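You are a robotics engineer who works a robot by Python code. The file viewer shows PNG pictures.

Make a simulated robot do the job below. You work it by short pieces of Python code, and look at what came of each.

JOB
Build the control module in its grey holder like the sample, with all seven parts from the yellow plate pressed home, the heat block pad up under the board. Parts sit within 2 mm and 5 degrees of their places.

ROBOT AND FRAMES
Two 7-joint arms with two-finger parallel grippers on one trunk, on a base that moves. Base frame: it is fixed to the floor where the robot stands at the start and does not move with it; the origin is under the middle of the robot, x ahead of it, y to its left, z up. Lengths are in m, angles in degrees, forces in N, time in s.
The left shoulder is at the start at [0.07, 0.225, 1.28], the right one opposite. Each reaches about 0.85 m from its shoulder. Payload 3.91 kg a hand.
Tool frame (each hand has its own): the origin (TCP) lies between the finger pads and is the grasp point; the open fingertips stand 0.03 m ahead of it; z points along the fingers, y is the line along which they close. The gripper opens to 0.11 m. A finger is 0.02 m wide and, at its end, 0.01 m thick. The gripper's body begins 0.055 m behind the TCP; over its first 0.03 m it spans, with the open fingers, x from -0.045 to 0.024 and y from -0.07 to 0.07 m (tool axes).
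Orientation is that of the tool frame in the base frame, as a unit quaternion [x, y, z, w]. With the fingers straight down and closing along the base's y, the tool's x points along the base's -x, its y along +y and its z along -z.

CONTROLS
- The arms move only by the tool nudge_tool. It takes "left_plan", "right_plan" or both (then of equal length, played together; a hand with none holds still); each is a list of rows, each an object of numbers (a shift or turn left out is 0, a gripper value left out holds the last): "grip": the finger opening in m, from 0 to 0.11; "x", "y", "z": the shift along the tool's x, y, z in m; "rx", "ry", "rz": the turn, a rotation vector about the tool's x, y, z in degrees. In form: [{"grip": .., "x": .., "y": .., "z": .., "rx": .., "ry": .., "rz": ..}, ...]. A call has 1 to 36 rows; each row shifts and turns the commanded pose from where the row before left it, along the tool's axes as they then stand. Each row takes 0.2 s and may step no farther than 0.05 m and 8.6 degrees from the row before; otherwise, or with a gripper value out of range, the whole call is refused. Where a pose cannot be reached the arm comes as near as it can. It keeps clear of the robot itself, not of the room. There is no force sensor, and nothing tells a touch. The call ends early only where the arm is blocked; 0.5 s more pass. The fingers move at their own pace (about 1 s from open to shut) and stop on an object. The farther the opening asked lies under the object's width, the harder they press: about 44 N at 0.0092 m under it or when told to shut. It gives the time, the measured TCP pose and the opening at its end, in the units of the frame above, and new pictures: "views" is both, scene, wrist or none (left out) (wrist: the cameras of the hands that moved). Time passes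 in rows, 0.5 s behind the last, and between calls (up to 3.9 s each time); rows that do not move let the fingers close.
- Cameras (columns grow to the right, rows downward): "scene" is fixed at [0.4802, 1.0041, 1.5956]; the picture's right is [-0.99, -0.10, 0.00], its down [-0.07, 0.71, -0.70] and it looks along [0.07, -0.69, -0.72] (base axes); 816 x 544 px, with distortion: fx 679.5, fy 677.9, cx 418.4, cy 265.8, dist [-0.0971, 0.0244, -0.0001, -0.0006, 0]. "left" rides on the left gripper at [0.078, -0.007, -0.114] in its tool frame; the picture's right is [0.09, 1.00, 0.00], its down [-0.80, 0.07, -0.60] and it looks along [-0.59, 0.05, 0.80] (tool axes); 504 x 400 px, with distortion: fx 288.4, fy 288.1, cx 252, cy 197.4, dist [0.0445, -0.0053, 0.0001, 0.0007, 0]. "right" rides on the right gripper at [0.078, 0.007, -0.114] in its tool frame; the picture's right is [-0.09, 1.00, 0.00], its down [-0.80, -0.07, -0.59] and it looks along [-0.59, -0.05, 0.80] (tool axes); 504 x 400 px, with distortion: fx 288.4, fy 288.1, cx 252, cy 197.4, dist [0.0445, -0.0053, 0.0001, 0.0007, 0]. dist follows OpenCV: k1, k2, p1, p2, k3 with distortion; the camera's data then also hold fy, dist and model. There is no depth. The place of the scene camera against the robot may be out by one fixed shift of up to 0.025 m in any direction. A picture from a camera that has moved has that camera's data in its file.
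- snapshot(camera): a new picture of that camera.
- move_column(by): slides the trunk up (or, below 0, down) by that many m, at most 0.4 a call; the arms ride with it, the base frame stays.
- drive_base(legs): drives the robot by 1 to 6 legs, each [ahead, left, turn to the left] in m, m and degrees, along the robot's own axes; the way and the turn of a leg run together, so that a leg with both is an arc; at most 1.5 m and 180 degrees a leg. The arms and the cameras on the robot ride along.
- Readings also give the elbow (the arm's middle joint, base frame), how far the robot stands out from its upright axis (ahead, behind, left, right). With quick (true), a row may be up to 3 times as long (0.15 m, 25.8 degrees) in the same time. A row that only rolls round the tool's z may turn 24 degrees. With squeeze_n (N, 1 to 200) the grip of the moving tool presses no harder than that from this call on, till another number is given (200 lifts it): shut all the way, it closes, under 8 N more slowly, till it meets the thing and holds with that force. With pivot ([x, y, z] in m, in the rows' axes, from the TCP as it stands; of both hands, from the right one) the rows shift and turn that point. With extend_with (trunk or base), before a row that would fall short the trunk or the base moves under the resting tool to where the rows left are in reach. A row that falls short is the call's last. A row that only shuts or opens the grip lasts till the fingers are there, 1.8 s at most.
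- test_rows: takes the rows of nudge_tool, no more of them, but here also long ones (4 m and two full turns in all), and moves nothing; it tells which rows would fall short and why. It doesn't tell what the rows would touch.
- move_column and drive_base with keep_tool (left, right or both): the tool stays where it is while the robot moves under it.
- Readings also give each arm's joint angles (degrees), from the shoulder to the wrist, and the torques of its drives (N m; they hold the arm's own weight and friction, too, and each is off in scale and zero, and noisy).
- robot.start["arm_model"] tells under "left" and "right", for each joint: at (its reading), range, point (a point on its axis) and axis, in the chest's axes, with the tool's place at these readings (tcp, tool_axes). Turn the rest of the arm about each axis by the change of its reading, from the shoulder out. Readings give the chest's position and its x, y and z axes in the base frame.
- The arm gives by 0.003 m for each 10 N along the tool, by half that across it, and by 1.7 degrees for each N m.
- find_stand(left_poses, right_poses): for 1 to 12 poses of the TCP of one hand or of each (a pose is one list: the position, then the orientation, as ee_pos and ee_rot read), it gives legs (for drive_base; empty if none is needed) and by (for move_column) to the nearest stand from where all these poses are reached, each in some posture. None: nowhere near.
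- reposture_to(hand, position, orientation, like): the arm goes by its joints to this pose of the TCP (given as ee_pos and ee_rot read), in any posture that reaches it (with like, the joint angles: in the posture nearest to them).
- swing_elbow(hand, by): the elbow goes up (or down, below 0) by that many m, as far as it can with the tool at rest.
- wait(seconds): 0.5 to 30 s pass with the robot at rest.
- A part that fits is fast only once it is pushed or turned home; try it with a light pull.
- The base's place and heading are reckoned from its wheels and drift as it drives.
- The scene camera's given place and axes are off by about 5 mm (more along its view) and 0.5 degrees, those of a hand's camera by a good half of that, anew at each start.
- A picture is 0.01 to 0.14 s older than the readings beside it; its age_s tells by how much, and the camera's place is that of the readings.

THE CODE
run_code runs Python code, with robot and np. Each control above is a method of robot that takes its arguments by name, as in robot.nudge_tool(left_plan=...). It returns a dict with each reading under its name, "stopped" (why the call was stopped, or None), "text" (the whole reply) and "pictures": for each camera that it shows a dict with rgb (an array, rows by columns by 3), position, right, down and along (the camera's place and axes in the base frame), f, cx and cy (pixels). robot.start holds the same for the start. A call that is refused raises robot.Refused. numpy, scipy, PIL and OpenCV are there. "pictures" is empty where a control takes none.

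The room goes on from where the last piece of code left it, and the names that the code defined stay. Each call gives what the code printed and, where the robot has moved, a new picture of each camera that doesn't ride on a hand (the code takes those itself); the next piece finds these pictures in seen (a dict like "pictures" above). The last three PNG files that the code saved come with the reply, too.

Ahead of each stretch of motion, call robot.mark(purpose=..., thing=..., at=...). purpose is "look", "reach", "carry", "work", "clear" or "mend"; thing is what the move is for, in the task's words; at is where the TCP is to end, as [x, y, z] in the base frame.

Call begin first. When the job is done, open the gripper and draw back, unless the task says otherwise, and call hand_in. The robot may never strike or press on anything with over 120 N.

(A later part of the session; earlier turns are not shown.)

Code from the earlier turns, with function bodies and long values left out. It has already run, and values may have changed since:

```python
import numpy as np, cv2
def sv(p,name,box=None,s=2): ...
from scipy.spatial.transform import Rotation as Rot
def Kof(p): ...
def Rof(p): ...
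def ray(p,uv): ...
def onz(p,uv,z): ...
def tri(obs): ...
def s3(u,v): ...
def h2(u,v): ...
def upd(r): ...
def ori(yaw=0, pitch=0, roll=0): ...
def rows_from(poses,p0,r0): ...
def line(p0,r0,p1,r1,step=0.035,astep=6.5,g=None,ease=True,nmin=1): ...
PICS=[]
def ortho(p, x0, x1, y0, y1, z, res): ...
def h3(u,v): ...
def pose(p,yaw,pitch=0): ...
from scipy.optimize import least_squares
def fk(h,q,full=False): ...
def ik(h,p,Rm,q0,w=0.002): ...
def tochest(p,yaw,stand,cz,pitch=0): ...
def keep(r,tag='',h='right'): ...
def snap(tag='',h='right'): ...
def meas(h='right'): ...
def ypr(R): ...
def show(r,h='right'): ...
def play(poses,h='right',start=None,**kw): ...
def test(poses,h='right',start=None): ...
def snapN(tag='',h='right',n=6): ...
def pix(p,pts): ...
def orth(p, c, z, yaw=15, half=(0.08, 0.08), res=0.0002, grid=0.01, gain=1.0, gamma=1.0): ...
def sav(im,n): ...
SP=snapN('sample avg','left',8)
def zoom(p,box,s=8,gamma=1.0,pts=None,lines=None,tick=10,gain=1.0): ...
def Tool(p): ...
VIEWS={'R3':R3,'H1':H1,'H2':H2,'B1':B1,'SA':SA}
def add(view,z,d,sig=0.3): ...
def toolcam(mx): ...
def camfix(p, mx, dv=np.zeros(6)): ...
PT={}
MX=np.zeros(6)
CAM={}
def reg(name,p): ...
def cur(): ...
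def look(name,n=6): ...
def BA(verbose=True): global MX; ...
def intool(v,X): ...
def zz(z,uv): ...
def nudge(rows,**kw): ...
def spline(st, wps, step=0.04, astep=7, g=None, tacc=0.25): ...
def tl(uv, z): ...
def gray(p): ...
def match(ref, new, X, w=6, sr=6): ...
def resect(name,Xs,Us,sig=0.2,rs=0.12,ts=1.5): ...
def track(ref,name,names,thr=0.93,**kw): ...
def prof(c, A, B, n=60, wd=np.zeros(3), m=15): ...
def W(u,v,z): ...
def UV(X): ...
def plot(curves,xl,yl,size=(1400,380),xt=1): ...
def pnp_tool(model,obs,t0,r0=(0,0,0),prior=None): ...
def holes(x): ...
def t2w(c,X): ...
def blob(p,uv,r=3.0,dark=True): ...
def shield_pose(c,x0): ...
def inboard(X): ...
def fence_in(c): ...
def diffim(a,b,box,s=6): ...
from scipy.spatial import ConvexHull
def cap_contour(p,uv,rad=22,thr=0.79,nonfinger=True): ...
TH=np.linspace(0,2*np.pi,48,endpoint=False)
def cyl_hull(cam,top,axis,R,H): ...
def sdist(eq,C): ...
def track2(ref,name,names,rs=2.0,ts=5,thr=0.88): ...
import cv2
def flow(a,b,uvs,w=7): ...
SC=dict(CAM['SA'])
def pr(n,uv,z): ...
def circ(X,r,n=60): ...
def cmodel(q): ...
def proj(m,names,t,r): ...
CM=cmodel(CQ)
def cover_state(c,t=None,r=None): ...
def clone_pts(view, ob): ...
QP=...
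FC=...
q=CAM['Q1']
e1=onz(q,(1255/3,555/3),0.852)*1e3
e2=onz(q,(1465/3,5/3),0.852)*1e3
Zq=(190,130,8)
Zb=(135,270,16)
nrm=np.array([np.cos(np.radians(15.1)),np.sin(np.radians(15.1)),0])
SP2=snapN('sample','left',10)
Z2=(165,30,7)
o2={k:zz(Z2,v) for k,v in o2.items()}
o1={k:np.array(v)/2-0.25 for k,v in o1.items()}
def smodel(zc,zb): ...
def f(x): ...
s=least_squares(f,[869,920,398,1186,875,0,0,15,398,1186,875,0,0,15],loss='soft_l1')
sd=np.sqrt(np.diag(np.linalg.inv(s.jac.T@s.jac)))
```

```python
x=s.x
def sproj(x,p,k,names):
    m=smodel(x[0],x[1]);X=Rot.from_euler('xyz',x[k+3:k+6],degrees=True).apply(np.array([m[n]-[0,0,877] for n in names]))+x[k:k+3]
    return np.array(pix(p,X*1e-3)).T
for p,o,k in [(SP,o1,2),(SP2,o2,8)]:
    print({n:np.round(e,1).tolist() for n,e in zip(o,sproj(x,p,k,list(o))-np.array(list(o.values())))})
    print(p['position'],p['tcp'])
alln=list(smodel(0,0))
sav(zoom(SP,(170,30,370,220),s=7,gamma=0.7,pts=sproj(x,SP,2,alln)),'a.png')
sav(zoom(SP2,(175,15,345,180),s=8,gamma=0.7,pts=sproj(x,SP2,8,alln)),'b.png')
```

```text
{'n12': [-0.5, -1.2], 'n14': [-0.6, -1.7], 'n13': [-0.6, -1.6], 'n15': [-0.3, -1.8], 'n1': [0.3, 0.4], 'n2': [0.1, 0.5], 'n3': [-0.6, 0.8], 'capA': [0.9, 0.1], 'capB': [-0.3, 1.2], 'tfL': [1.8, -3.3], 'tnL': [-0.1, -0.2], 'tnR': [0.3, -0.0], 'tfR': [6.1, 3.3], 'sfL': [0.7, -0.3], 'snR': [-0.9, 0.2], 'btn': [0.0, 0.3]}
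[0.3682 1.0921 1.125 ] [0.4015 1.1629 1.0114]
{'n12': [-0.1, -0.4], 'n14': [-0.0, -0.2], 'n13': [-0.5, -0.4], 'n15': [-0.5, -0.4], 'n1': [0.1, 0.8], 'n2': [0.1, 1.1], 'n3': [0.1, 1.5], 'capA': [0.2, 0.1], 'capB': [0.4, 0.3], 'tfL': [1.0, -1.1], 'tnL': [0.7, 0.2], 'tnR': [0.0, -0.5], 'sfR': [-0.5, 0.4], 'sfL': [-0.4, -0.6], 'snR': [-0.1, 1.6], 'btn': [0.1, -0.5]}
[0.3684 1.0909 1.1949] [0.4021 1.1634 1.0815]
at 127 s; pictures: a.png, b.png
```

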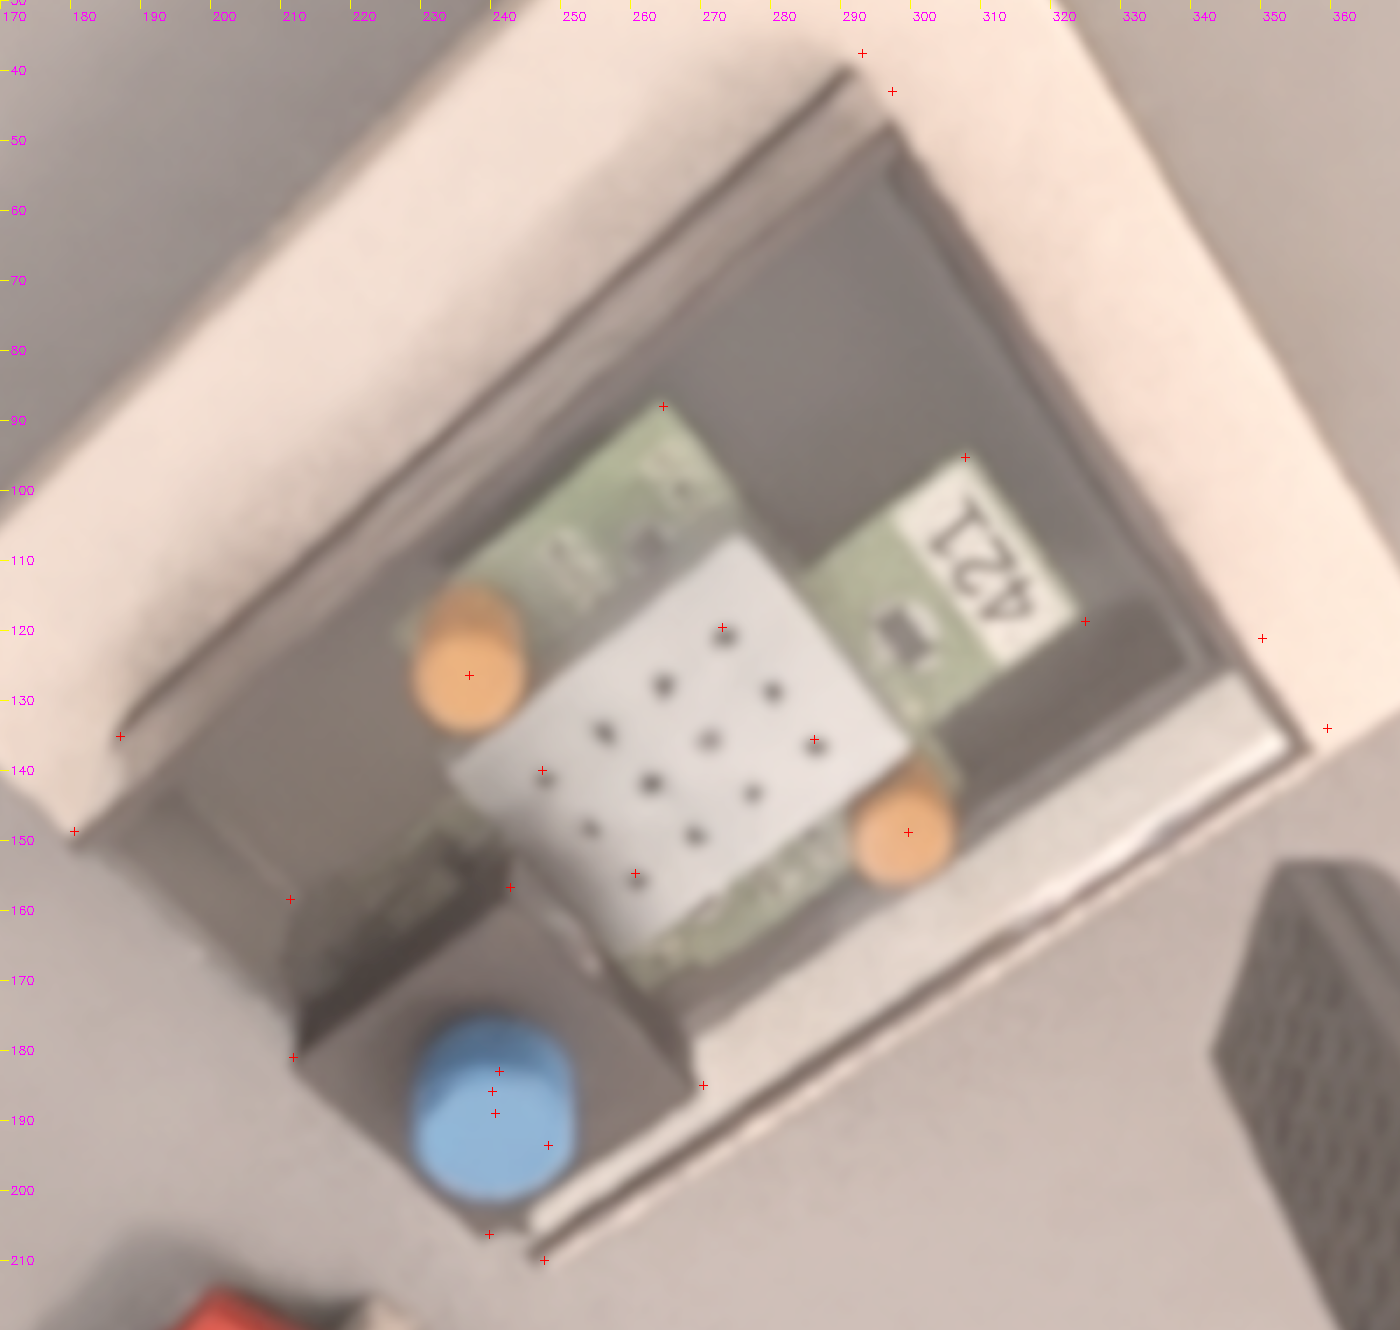

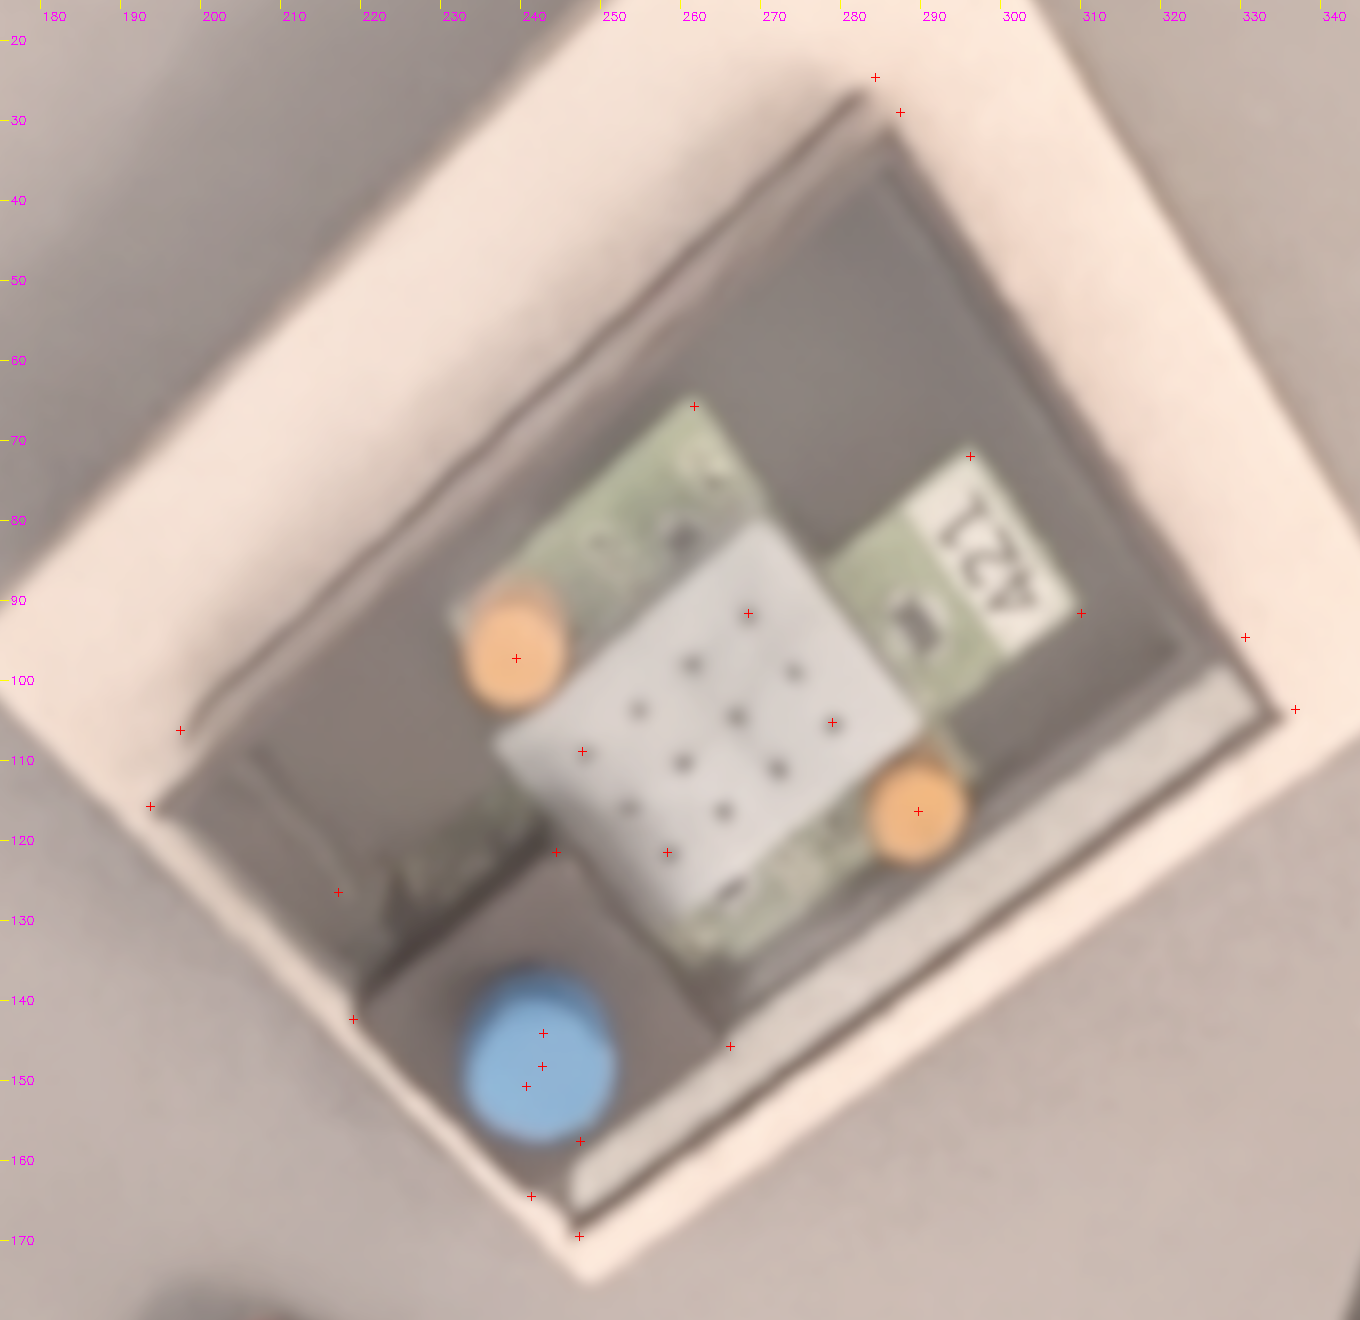

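```python
o1={k:zz((170,30,7),v) for k,v in dict(n12=(817,746),n14=(725,636),n13=(638,880),n15=(544,780),n1=(1086,615),n2=(967,450),n3=(665,398),capA=(903,834),capB=(470,680),tfL=(1313,752),tnL=(533,1265),tnR=(68,848),tfR=(893,118),sfL=(705,1093),snR=(290,1062),sfR=(512,897),snL=(490,1245),btn=(494,1133)).items()}
o2={k:zz((175,15,8),v) for k,v in dict(n12=(834,723),n14=(749,614),n13=(671,854),n15=(586,753),n1=(1080,605),n2=(970,445),n3=(694,393),capA=(916,812),capB=(514,656),tfL=(1287,718),tnL=(573,1235),tnR=(150,808),tfR=(893,122),snR=(353,1005),sfR=(558,850),btn=(539,1071)).items()}
def smodel2(zc,zb,du,sh):
    m=smodel(zc,zb)
    for n in list(CM)+['btn']: m[n]=m[n]+[du,0,0]
    for n in ['tfL','tnL','tnR','tfR']: m[n][:2]-=sh*np.sign(m[n][:2])
    return m
def f(x):
    m=smodel2(x[0],x[1],x[14],x[15]);res=[[x[14]/0.5,(x[15]-0.3)/0.5]]
    for p,o,k in [(SP,o1,2),(SP2,o2,8)]:
        X=Rot.from_euler('xyz',x[k+3:k+6],degrees=True).apply(np.array([m[n]-[0,0,877] for n in o]))+x[k:k+3]
        res.append(((np.array(pix(p,X*1e-3)).T-np.array(list(o.values())))/0.5).ravel())
        res.append(x[k+3:k+5]/0.5)
    return np.concatenate(res)
s=least_squares(f,[869,920,398,1186,900,0,0,15,398,1186,900,0,0,15,0,0],loss='soft_l1')
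sd=np.sqrt(np.diag(np.linalg.inv(s.jac.T@s.jac)));print(np.round(s.x,1),np.round(sd,1),np.round(np.sqrt((s.fun**2).mean()),2))
print(np.round(s.fun*.5,1))
```

```text
[ 866.2  915.8  396.7 1186.7  903.4   -0.2   -0.5   15.8  397.3 1185.1  902.3   -0.2   -0.1   15.5    0.7    0.4] [0.7 0.8 0.2 0.5 1.  0.5 0.5 0.2 0.2 0.5 1.4 0.5 0.4 0.2 0.2 0.2] 1.29
[ 0.7  0.1 -0.2 -0.2 -0.  -0.4 -0.4 -0.4 -0.1 -0.6 -0.1  1.3 -0.   1.7 -0.1  1.9  0.8  0.3  0.1  0.2  0.4 -2.   0.8 -0.3  0.6 -0.5  0.1 -0.6 -0.6  0.3  0.
  1.1 -0.4  0.6 -0.6 -0.2  0.1 -0.  -0.2 -0.5 -0.1 -0.4  0.  -0.4 -0.4 -0.5 -0.3 -0.5  0.2  1.   0.1  1.2  0.2  1.4  0.4 -0.3  0.5 -0.1 -0.1 -0.8  0.4 -0.
  0.3 -0.   0.1 -0.1 -0.4  1.8 -0.8  0.4 -0.3  0.  -0.2 -0.1]
at 127 s; pictures: none, as the robot has not moved
```

```python
robot.mark(purpose='work',thing='cover (press home, housing back in holder)',at=W(2.3,0,905.5).tolist())
nudge([dict(z=3),dict(z=4),dict(z=4),dict(z=3.5),dict(z=0)])
look('Q10')
flow('Q8','Q10',FC)
c=track('Q6','Q10',QP,thr=0.85)
cover_state(c)
```

```text
t 127.6 stopped None pos [0.442, 0.561, 0.9047] ypr [195.4   -0.24  -0.08] grip 0.0791
 joints [76.0, 29.3, -119.3, 123.4, -65.0, -29.9, 6.8] tq [10.45, 0.33, 1.94, -2.14, 1.56, -0.67, -0.07] chest [0.1752, 0.5646, 1.3501]
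pic 68 right Q10 noise 3.2763622
 cam tcp [441.3 561.9 904.3] [195.3   -0.12   0.06]
       tnL [ 0.01 -0.  ]
       tnR [-0.01 -0.07]
      hole [ 0.01 -0.1 ]
       sfR [0.1  0.05]
       snR [-0.07  0.01]
       sh1 [0.   0.02]
       sh2 [-0.08  0.01]
       421 [0.01 0.  ]
     boltR [ 0.25 -0.05]
     boltL [-0.14 -0.1 ]
       Opm [0.12 0.03]
       Opp [ 0.11 -0.01]
 unmatched [(array([0.4621, 0.4948, 0.861 ]), 0.82), (array([0.5146, 0.5325, 0.8665]), 0)]
 Q10 tcp [441.77 560.88 905.53] [195.23  -0.13  -0.07] n 15 rms 0.26
   bnL [ 57.5   40.18 869.02]
   bnR [ 57.79 -40.32 868.82]
   bfL [-55.35  39.78 869.22]
   bfR [-55.06 -40.72 869.02]
   nbL [ 57.55  28.22 868.99]
   nbR [ 57.69 -10.9  868.89]
   centre [  1.22  -0.27 869.02]
at 128 s; pictures: scene
```

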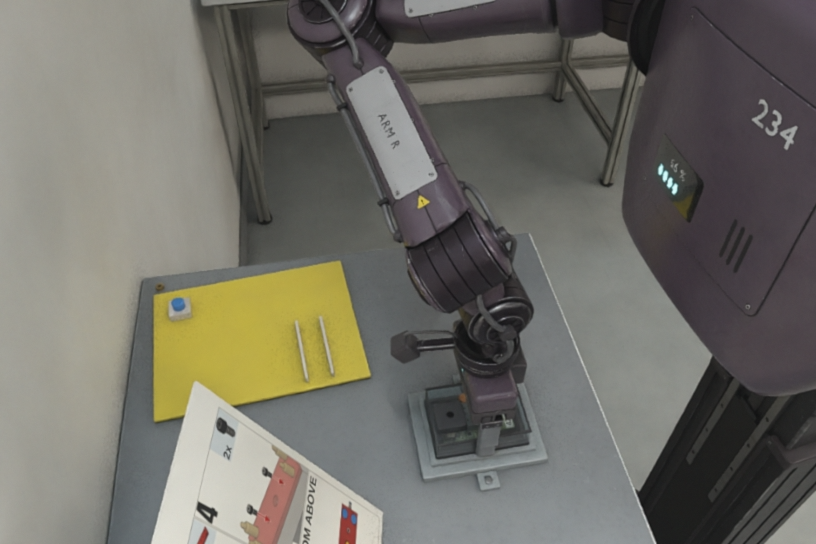

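```python
robot.mark(purpose='clear',thing='cover',at=W(2.3,0,955).tolist())
nudge([dict(z=-5),dict(z=-5.5),dict(grip=96),dict(z=-8),dict(z=-20),dict(z=-22)])
look('Q11')
st=cur()
RB=ori(19,10,0)
BT=np.array([0.8666,0.4155,0.876])
GB=BT-RB.apply([0,0,0.0225])
HB=GB+[0,0,0.034]
P=spline(st,[(st[0]+[0.03,-0.01,0.03],ori(175),175),(HB+[-0.05,0.005,0.075],ori(25,10),25),(HB,RB,19)],g=0.034,astep=7.5)
print(len(P),test(P+line(HB,RB,GB,RB),start=st))
print(np.round([np.r_[p[0]*1e3,ypr(p[1])] for p in P]))
sv(CAM['Q11'],'a.png',s=3)
```

```text
t 129.7 stopped None pos [0.4437, 0.5622, 0.9546] ypr [195.17  -0.11   0.02] grip 0.0963
 joints [81.3, 30.5, -114.5, 131.1, -72.4, -24.7, 14.5] tq [14.2, -0.25, 5.6, 3.9, -0.03, -0.14, 0.02] chest [0.1781, 0.5635, 1.3493]
pic 69 right Q11 noise 2.8489034
 cam tcp [442.  561.6 953.7] [195.14  -0.05   0.03]
every row is in reach
32 True
[[447. 560. 957. 193.  -0.   0.]
 [452. 559. 961. 189.   0.   0.]
 [458. 556. 964. 186.   0.   0.]
 [466. 553. 968. 182.   0.   0.]
 [475. 550. 971. 177.   0.   0.]
 [486. 546. 974. 172.   1.   0.]
 [497. 542. 977. 166.   1.   0.]
 [509. 537. 980. 161.   1.   0.]
 [522. 532. 982. 155.   2.   0.]
 [536. 527. 984. 148.   2.   0.]
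 [550. 521. 987. 141.   2.   0.]
 [565. 516. 989. 135.   3.   0.]
 [581. 510. 990. 128.   3.   0.]
 [596. 504. 992. 121.   4.   0.]
 [613. 497. 993. 113.   4.   0.]
 [629. 491. 995. 106.   5.   0.]
 [645. 485. 996.  99.   5.   0.]
 [662. 478. 997.  92.   6.   0.]
 [678. 472. 997.  85.   6.   0.]
 [694. 466. 997.  78.   6.   0.]
 [711. 460. 997.  71.   7.   0.]
 [727. 454. 995.  64.   7.  -0.]
 [742. 448. 994.  58.   8.   0.]
 [758. 443. 991.  52.   8.   0.]
 [773. 438. 988.  46.   9.   0.]
 [788. 433. 984.  40.   9.  -0.]
 [802. 428. 979.  35.   9.   0.]
 [816. 424. 973.  31.   9.   0.]
 [830. 421. 965.  27.  10.   0.]
 [843. 418. 955.  23.  10.   0.]
 [855. 415. 943.  20.  10.   0.]
 [863. 414. 932.  19.  10.   0.]]
at 130 s; pictures: scene, a.png
```

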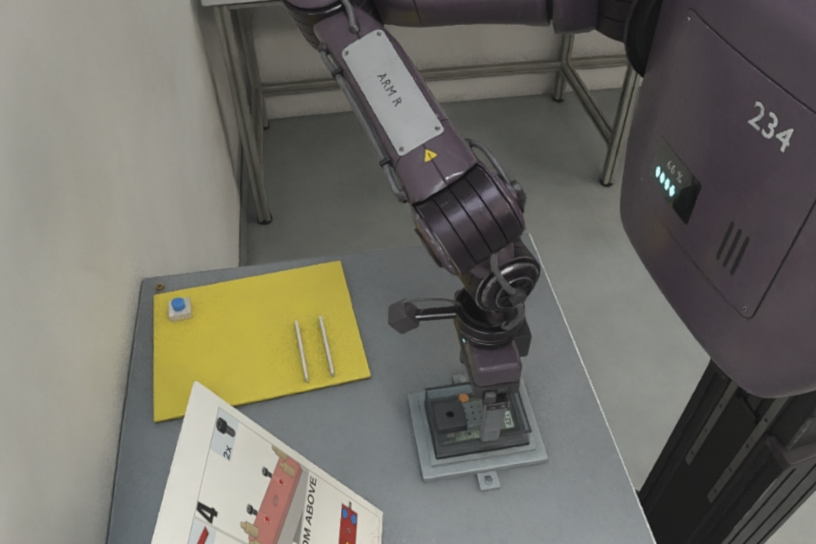

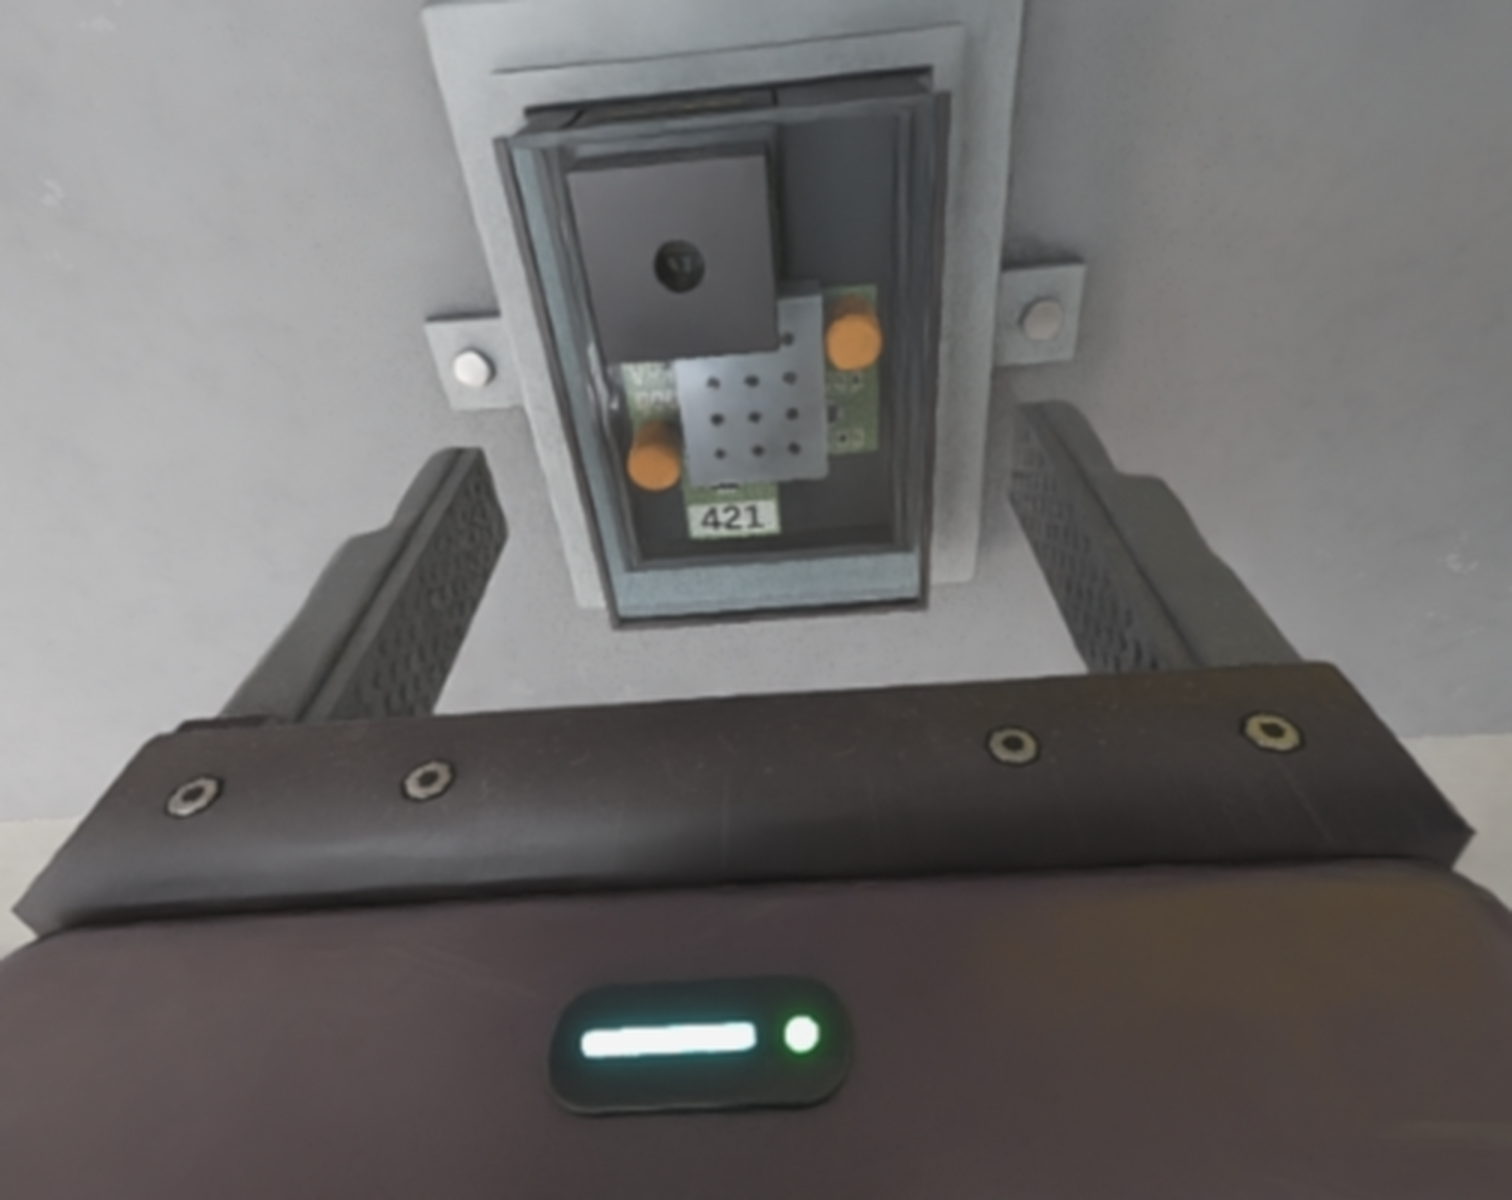

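```python
robot.mark(purpose='reach',thing='button',at=GB.tolist())
play(P,start=st)
look('R1')
sv(CAM['R1'],'a.png',s=3)
```

```text
t 136.7 stopped None pos [0.8637, 0.4164, 0.9332] ypr [18.95  9.88 -0.02] grip 0.0342
 joints [79.1, 48.3, -103.3, 63.4, -58.1, -0.4, 109.2] tq [22.78, 1.34, 7.48, -0.68, 0.39, -0.19, 0.08] chest [0.1787, 0.5647, 1.3484]
pic 70 right R1 noise 3.719572
 cam tcp [863.4 416.1 932.3] [18.76  9.82 -0.03]
at 137 s; pictures: scene, a.png
```

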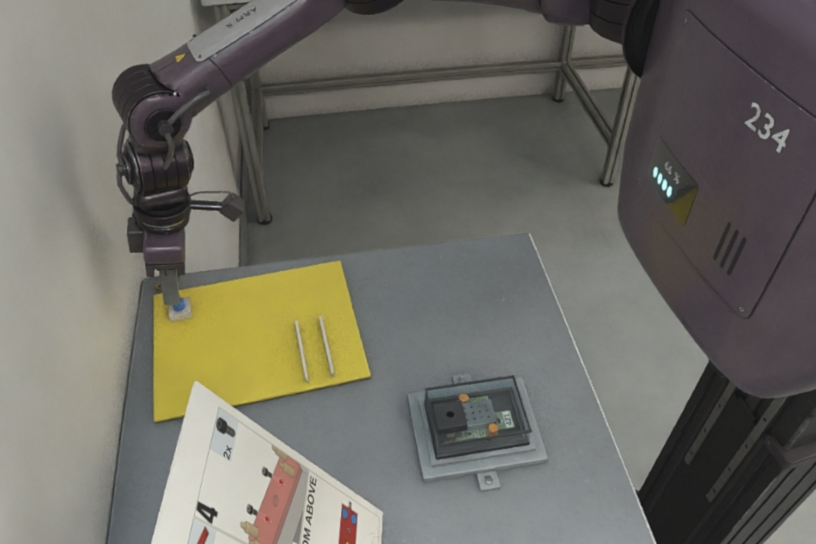

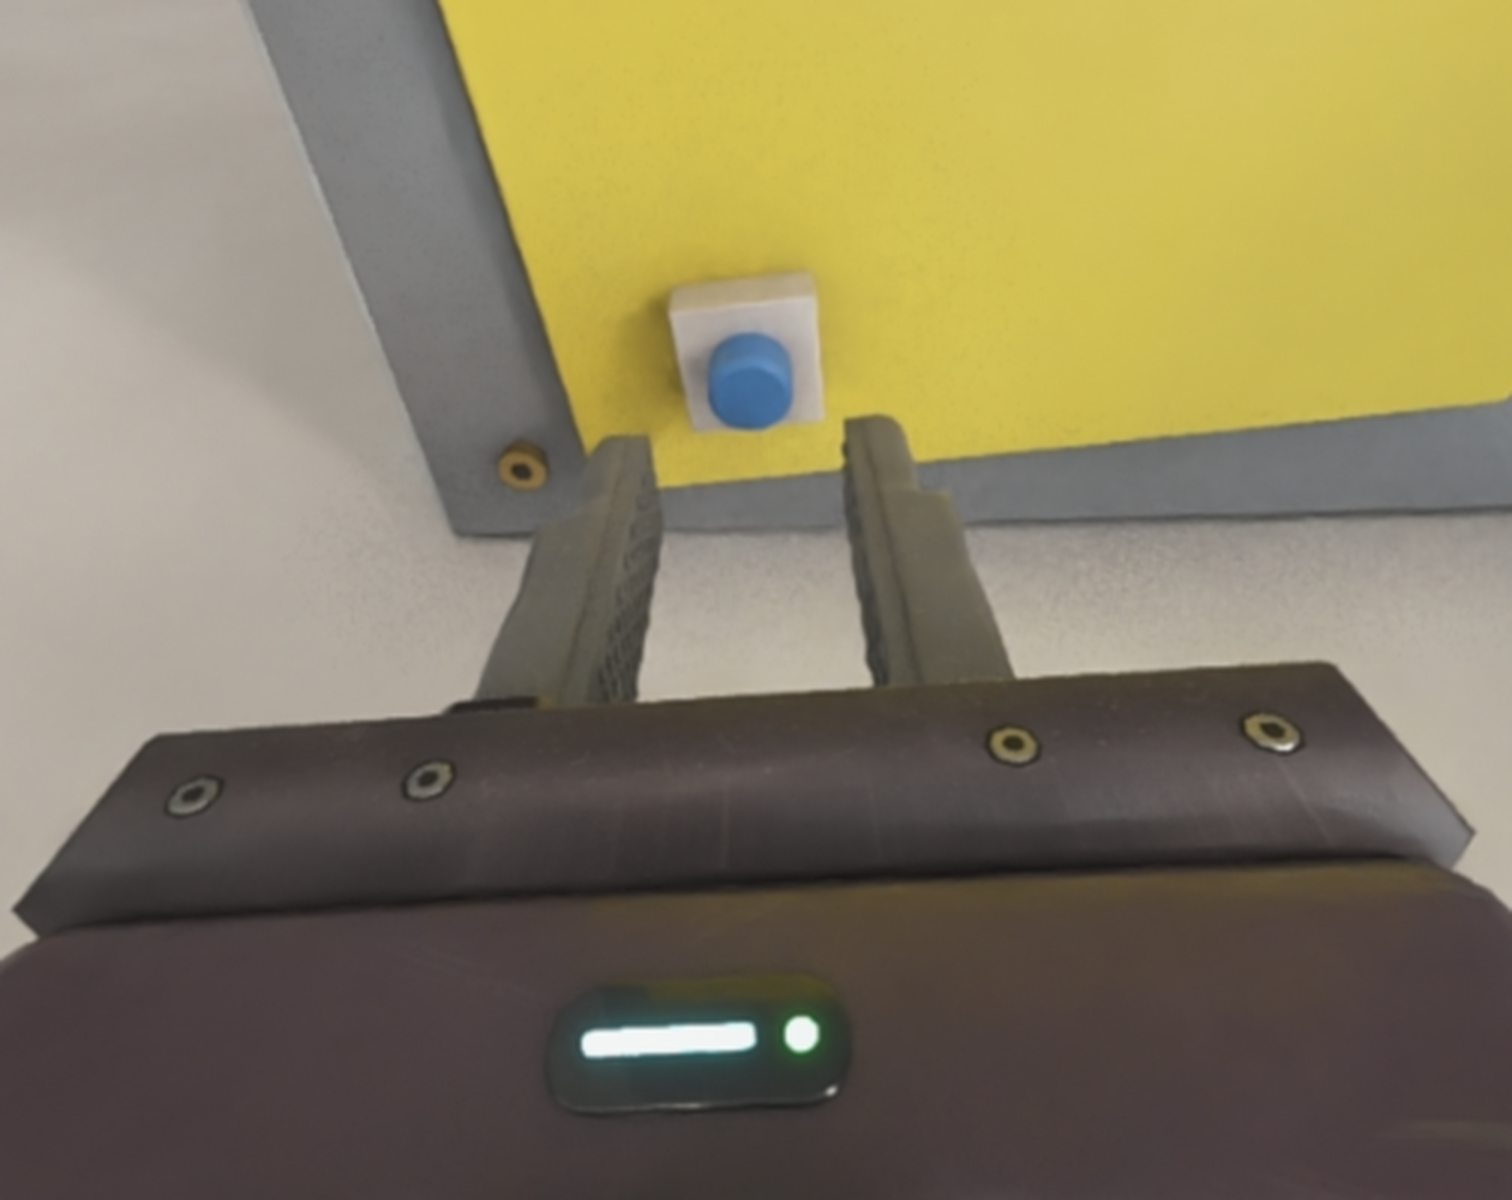

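```python
sav(zoom(CAM['R1'],(210,80,290,155),s=14,gamma=0.9),'a.png')
```

```text
at 137 s; pictures: a.png
```

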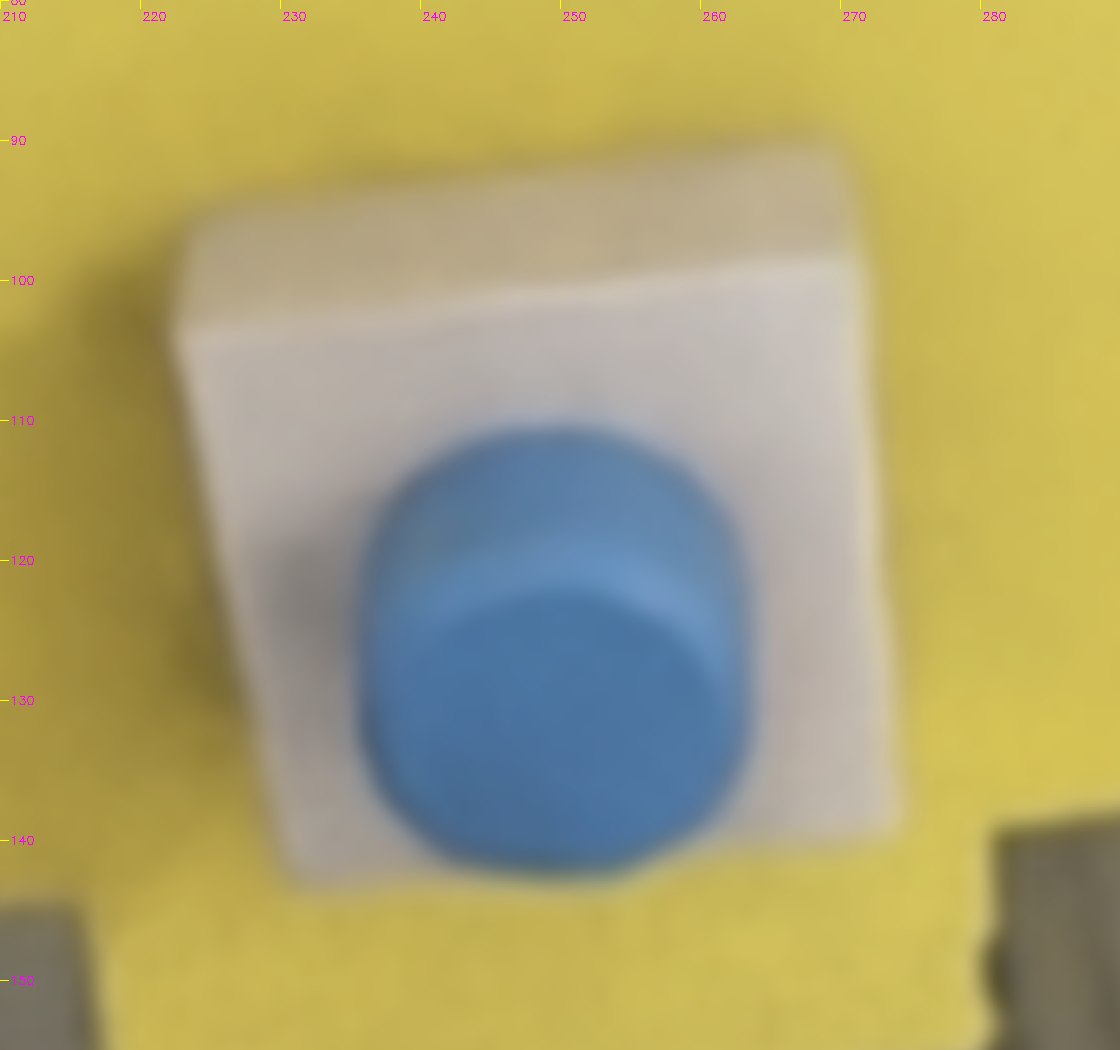

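```python
Zr=(210,80,14);r1=CAM['R1']
for n,ob_ in {'nR':[(r1,zz(Zr,(862,258))),(q,zz(Zq,(1132,252))),(SC,zz(Zb,(893,676)))],'nL':[(r1,zz(Zr,(172,337))),(q,zz(Zq,(1122,507))),(SC,zz(Zb,(872,422)))],
 'fR':[(r1,zz(Zr,(908,838))),(SC,zz(Zb,(535,745)))],'nRb':[(r1,zz(Zr,(845,133))),(q,zz(Zq,(1115,203))),(SC,zz(Zb,(915,762)))],'top':[(r1,zz(Zr,(557,735))),(SC,zz(Zb,(668,497)))]}.items():
    X,e=tri(ob_);print(n,np.round(X*1e3,1),np.round(np.array(e)*1e3,1))
def blue_contour(p,uv,rad=26,thr=0.5):
    s=6;g=np.arange(-rad*s,rad*s+1)/s;U,V=np.meshgrid(uv[0]+g,uv[1]+g)
    I=cv2.remap(p['rgb'].astype('f4'),U.astype('f4'),V.astype('f4'),cv2.INTER_CUBIC)
    qq=(I[...,2]-I[...,0])/(I[...,2]+I[...,0]+1); ref=np.median(qq[rad*s-12:rad*s+12,rad*s-12:rad*s+12])
    m=(qq>ref*0.4).astype('u1');n,lab=cv2.connectedComponents(m);k=lab[rad*s,rad*s]
    cs,_=cv2.findContours((lab==k).astype('u1'),cv2.RETR_EXTERNAL,cv2.CHAIN_APPROX_NONE);C=max(cs,key=len)[::4,0]
    return np.c_[uv[0]+g[C[:,0]],uv[1]+g[C[:,1]]]
def btn_hull(cam,top,axis,R,H,ch=0.0015):
    e1=np.cross(axis,[0,1,0]);e1/=np.linalg.norm(e1);e2=np.cross(axis,e1)
    ring=(np.outer(np.cos(TH),e1)+np.outer(np.sin(TH),e2));X=np.vstack([top+ring*(R-ch),top+ring*R+axis*ch,top+ring*R+axis*H])
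    uv=np.array(pix(cam,X)).T;h=ConvexHull(uv);return h.equations,uv[h.vertices]
C1=blue_contour(r1,(250,127));C2=blue_contour(SC,(177.5,303),rad=12)
for zb in [863,864,865]:
    def f(x):
        top=x[:3]*1e-3;eq,_=btn_hull(r1,top,np.array([0,0,-1.]),x[3]*1e-3,(x[2]-zb)*1e-3);return (C1@eq[:,:2].T+eq[:,2]).max(1)
    s=least_squares(f,[866,415,875,8],loss='soft_l1',f_scale=0.3);print(zb,np.round(s.x,2),np.round(s.fun.std(),2))
for z in [863,864,865,866]:
    t=[onz(r1,zz(Zr,uv),z*1e-3)*1e3 for uv in [(172,337),(862,258),(908,838),(290,897)]];print(z,np.round(np.mean(t,0),1),[round(np.linalg.norm(t[i]-t[i-1]),1) for i in range(4)])
```

```text
nR [846.3 426.6 868. ] [1.8 0.7 1.1]
nL [856.9 398.8 868.6] [1.3 0.8 0.5]
fR [875.4 437.5 867.7] [0.8 0.8]
nRb [847.1 426.4 856.2] [1.3 0.7 1.1]
top [866.6 417.9 879.1] [0.5 0.5]
863 [870.49 418.57 873.73   8.78] 0.19
864 [869.88 418.41 874.67   8.73] 0.19
865 [869.28 418.26 875.62   8.68] 0.19
863 [870.4 418.8 863. ] [np.float64(30.5), np.float64(30.8), np.float64(30.8), np.float64(31.0)]
864 [869.8 418.7 864. ] [np.float64(30.3), np.float64(30.7), np.float64(30.6), np.float64(30.8)]
865 [869.2 418.5 865. ] [np.float64(30.1), np.float64(30.5), np.float64(30.4), np.float64(30.6)]
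866 [868.6 418.4 866. ] [np.float64(29.9), np.float64(30.3), np.float64(30.2), np.float64(30.5)]
at 137 s; pictures: none, as the robot has not moved
```

```python
st=cur();print(np.round(st[0]*1e3,1))
st=(CAM['R1']['ttcp'],CAM['R1']['tR'])
GB=np.array([0.8677,0.4179,0.8702])-RB.apply([0.003,0,0.030]);print(GB)
robot.mark(purpose='reach',thing='button',at=GB.tolist())
play(line(st[0],st[1],GB+[0,0,0.005],RB,step=0.012,g=0.028),start=st)
look('R2')
sav(zoom(CAM['R2'],(200,95,300,180),s=12,gamma=0.9),'a.png')
```

```text
[863.5 416.2 932.6]
[0.8656 0.4172 0.9003]
t 137.7 stopped None pos [0.8663, 0.4169, 0.9056] ypr [19.4  10.28  0.22] grip 0.0283
 joints [75.8, 46.1, -103.4, 59.2, -54.5, 0.5, 107.3] tq [22.92, 1.76, 6.89, -0.93, 0.42, -0.21, 0.09] chest [0.179, 0.5646, 1.3484]
pic 71 right R2 noise 2.2176847
 cam tcp [866.  416.9 905. ] [19.39 10.25  0.21]
at 138 s; pictures: scene, a.png
```

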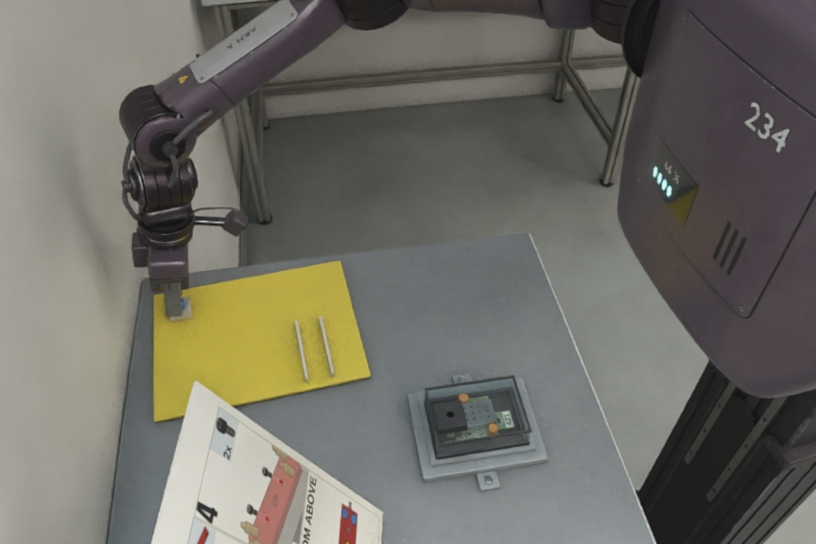

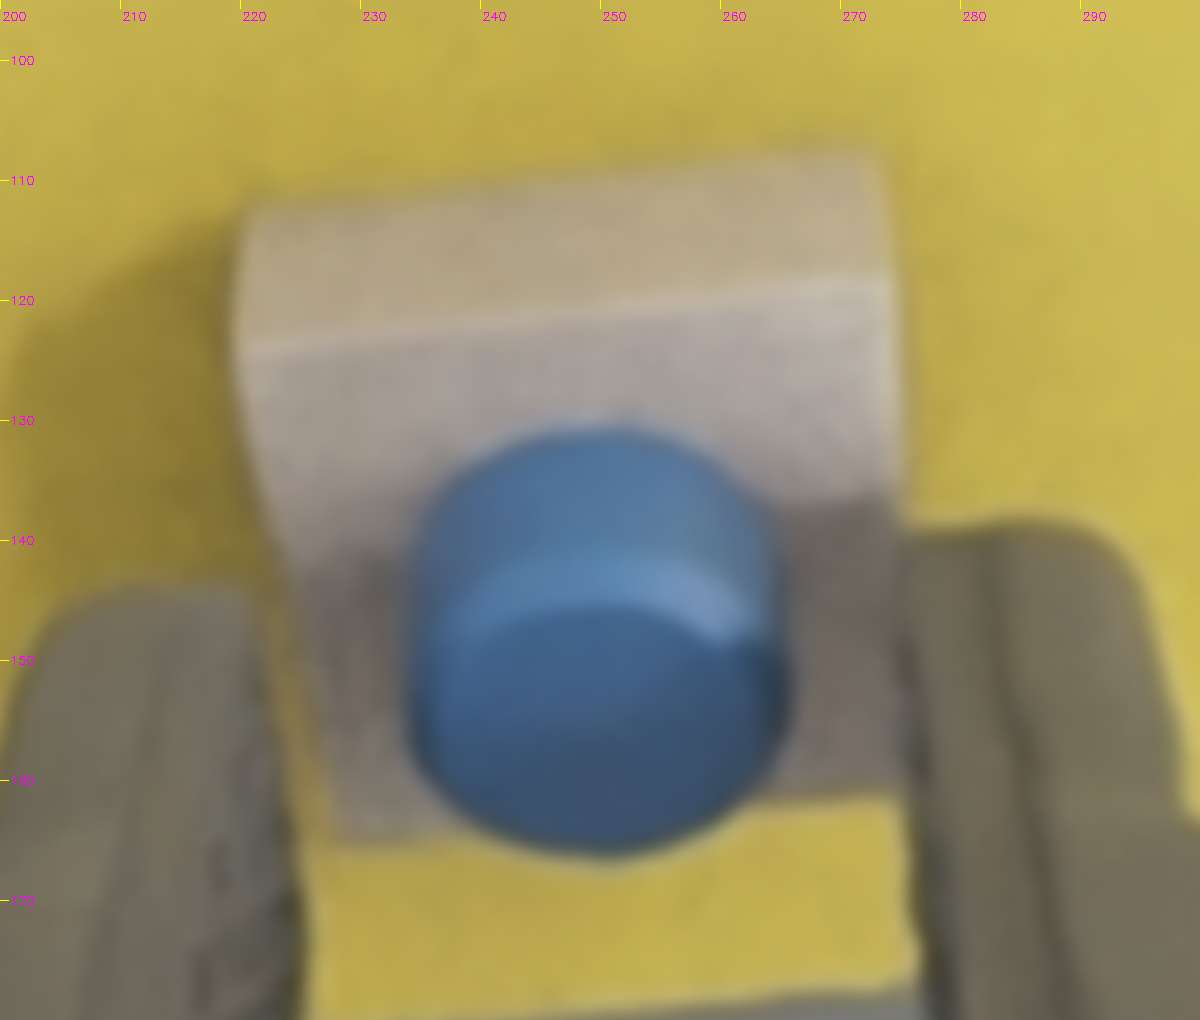

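```python
Z2=(200,95,12);r2=CAM['R2']
C2=blue_contour(r2,(250,150))
s1=np.array([zz(Zr,uv) for uv in [(172,337),(862,258),(908,838),(290,897)]]);s2=np.array([zz(Z2,uv) for uv in [(230,352),(897,280),(925,797),(328,853)]])
b1=np.array([zz(Zr,uv) for uv in [(195,212),(845,133)]]);b2=np.array([zz(Z2,uv) for uv in [(245,207),(880,143)]])
sS=np.array([zz(Zb,uv) for uv in [(872,422),(893,676),(535,745)]])
def f(x):
    cx,cy,zb,a,yaw,hs,R,H=x[:8];d1=x[8:11];d2=x[11:14]
    c1=camfix(VIEWS['R1'],MX,np.r_[d1,0,0,0]);c2=camfix(VIEWS['R2'],MX,np.r_[d2,0,0,0])
    Rz=Rot.from_euler('z',yaw,degrees=True)
    top=(Rz.apply(np.array([[-a,-a,0],[-a,a,0],[a,a,0],[a,-a,0]]))+[cx,cy,zb])*1e-3;bot=top[:2]-[0,0,hs*1e-3]
    res=[d1/0.7,d2/0.7,[(zb-hs-855.5)/1.0]]
    for c,s_,b_,C in [(c1,s1,b1,C1),(c2,s2,b2,C2)]:
        res+=[((np.array(pix(c,top)).T-s_)/0.4).ravel(),((np.array(pix(c,bot)).T-b_)/0.6).ravel()]
        eq,_=btn_hull(c,np.array([cx,cy,zb+H])*1e-3,np.array([0,0,-1.]),R*1e-3,H*1e-3);res.append((C@eq[:,:2].T+eq[:,2]).max(1)/1.0)
    res.append(((np.array(pix(SC,top[:3])).T-sS)/0.8).ravel())
    return np.concatenate(res)
s=least_squares(f,[867.7,417.9,867.5,15,19,12,8.5,10.6,0,0,0,0,0,0],loss='soft_l1');x=s.x
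print(np.round(x,2),np.round(np.sqrt(np.diag(np.linalg.inv(s.jac.T@s.jac))),2))
c2=camfix(VIEWS['R2'],MX,np.r_[x[11:14],0,0,0]);CAM['R2']=c2
print('base centre in tool',intool(c2,np.array(x[:3])*1e-3),'tip corner z',t2w(c2,np.array([10,0,30.]))*1e3)
BR,BH=x[6],x[7];BB=x[:3].copy()
```

```text
[866.85 417.85 867.35  14.89  20.19  11.44   8.55  10.35  -0.74  -0.05  -0.46  -0.5   -0.15  -0.12] [0.8  0.45 0.76 0.12 0.28 0.38 0.07 0.23 0.7  0.48 0.72 0.67 0.48 0.58]
base centre in tool [0.0051 0.0004 0.0372] tip corner z [861.242  415.3727 873.5525]
at 138 s; pictures: none, as the robot has not moved
```

```python
nudge([dict(x=0.8+0.4,y=0.4,z=4.4),dict(z=0),dict(grip=5)],squeeze_n=38)
look('R3b')
sav(zoom(CAM['R3b'],(200,95,300,190),s=11,gamma=0.8),'a.png')
```

```text
t 139.3 stopped None pos [0.8664, 0.4166, 0.9005] ypr [19.42 10.   -0.08] grip 0.0164
 joints [75.3, 45.5, -103.5, 58.4, -54.4, 0.4, 107.2] tq [22.2, 1.15, 6.48, -0.5, 0.52, -0.04, 0.08] chest [0.1784, 0.5646, 1.3484]
pic 72 right R3b noise 2.1628127
 cam tcp [865.7 416.3 900.9] [19.31 10.02 -0.11]
at 139 s; pictures: scene, a.png
```

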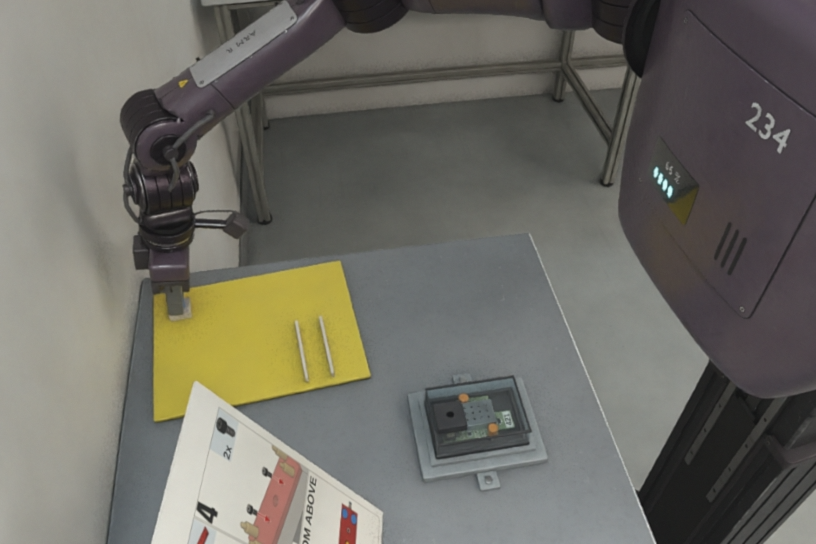

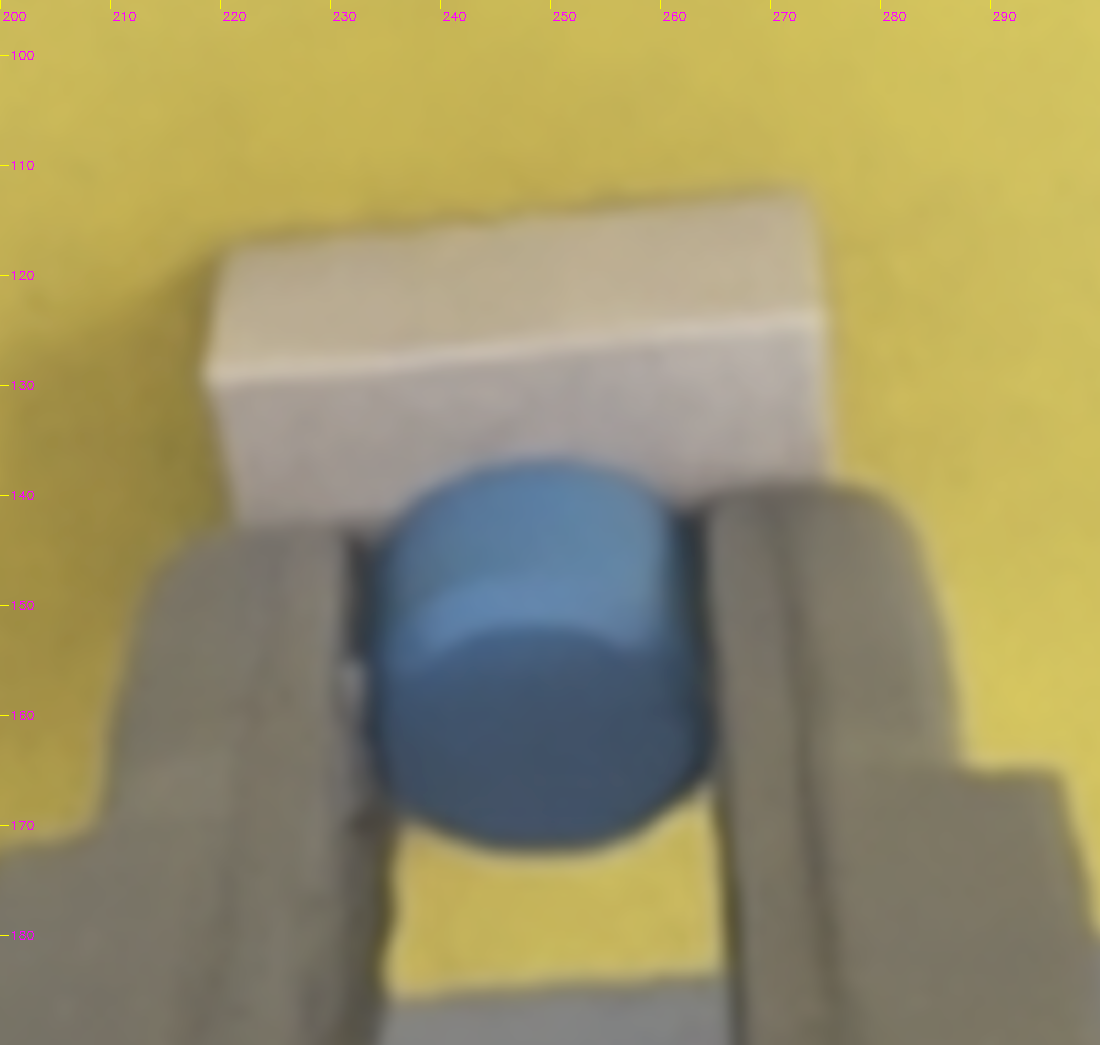

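```python
robot.mark(purpose='carry',thing='button',at=W(36.7,8.8,942).tolist())
up=-np.array([np.sin(np.radians(10)),0,np.cos(np.radians(10))])
nudge([dict(x=up[0]*d,z=up[2]*d) for d in [3,5,8,12,14]])
look('R4')
sav(zoom(CAM['R4'],(200,70,300,190),s=10,gamma=0.8),'a.png')
```

```text
t 140.7 stopped None pos [0.8657, 0.4147, 0.943] ypr [19.42 10.13  0.01] grip 0.0164
 joints [79.4, 49.3, -101.5, 64.0, -59.6, -0.9, 107.9] tq [22.33, 0.92, 7.32, -1.28, 0.53, -0.08, 0.03] chest [0.1786, 0.5646, 1.3484]
pic 73 right R4 noise 1.5005715
 cam tcp [865.3 414.6 942.3] [19.44 10.05  0.02]
at 141 s; pictures: scene, a.png
```

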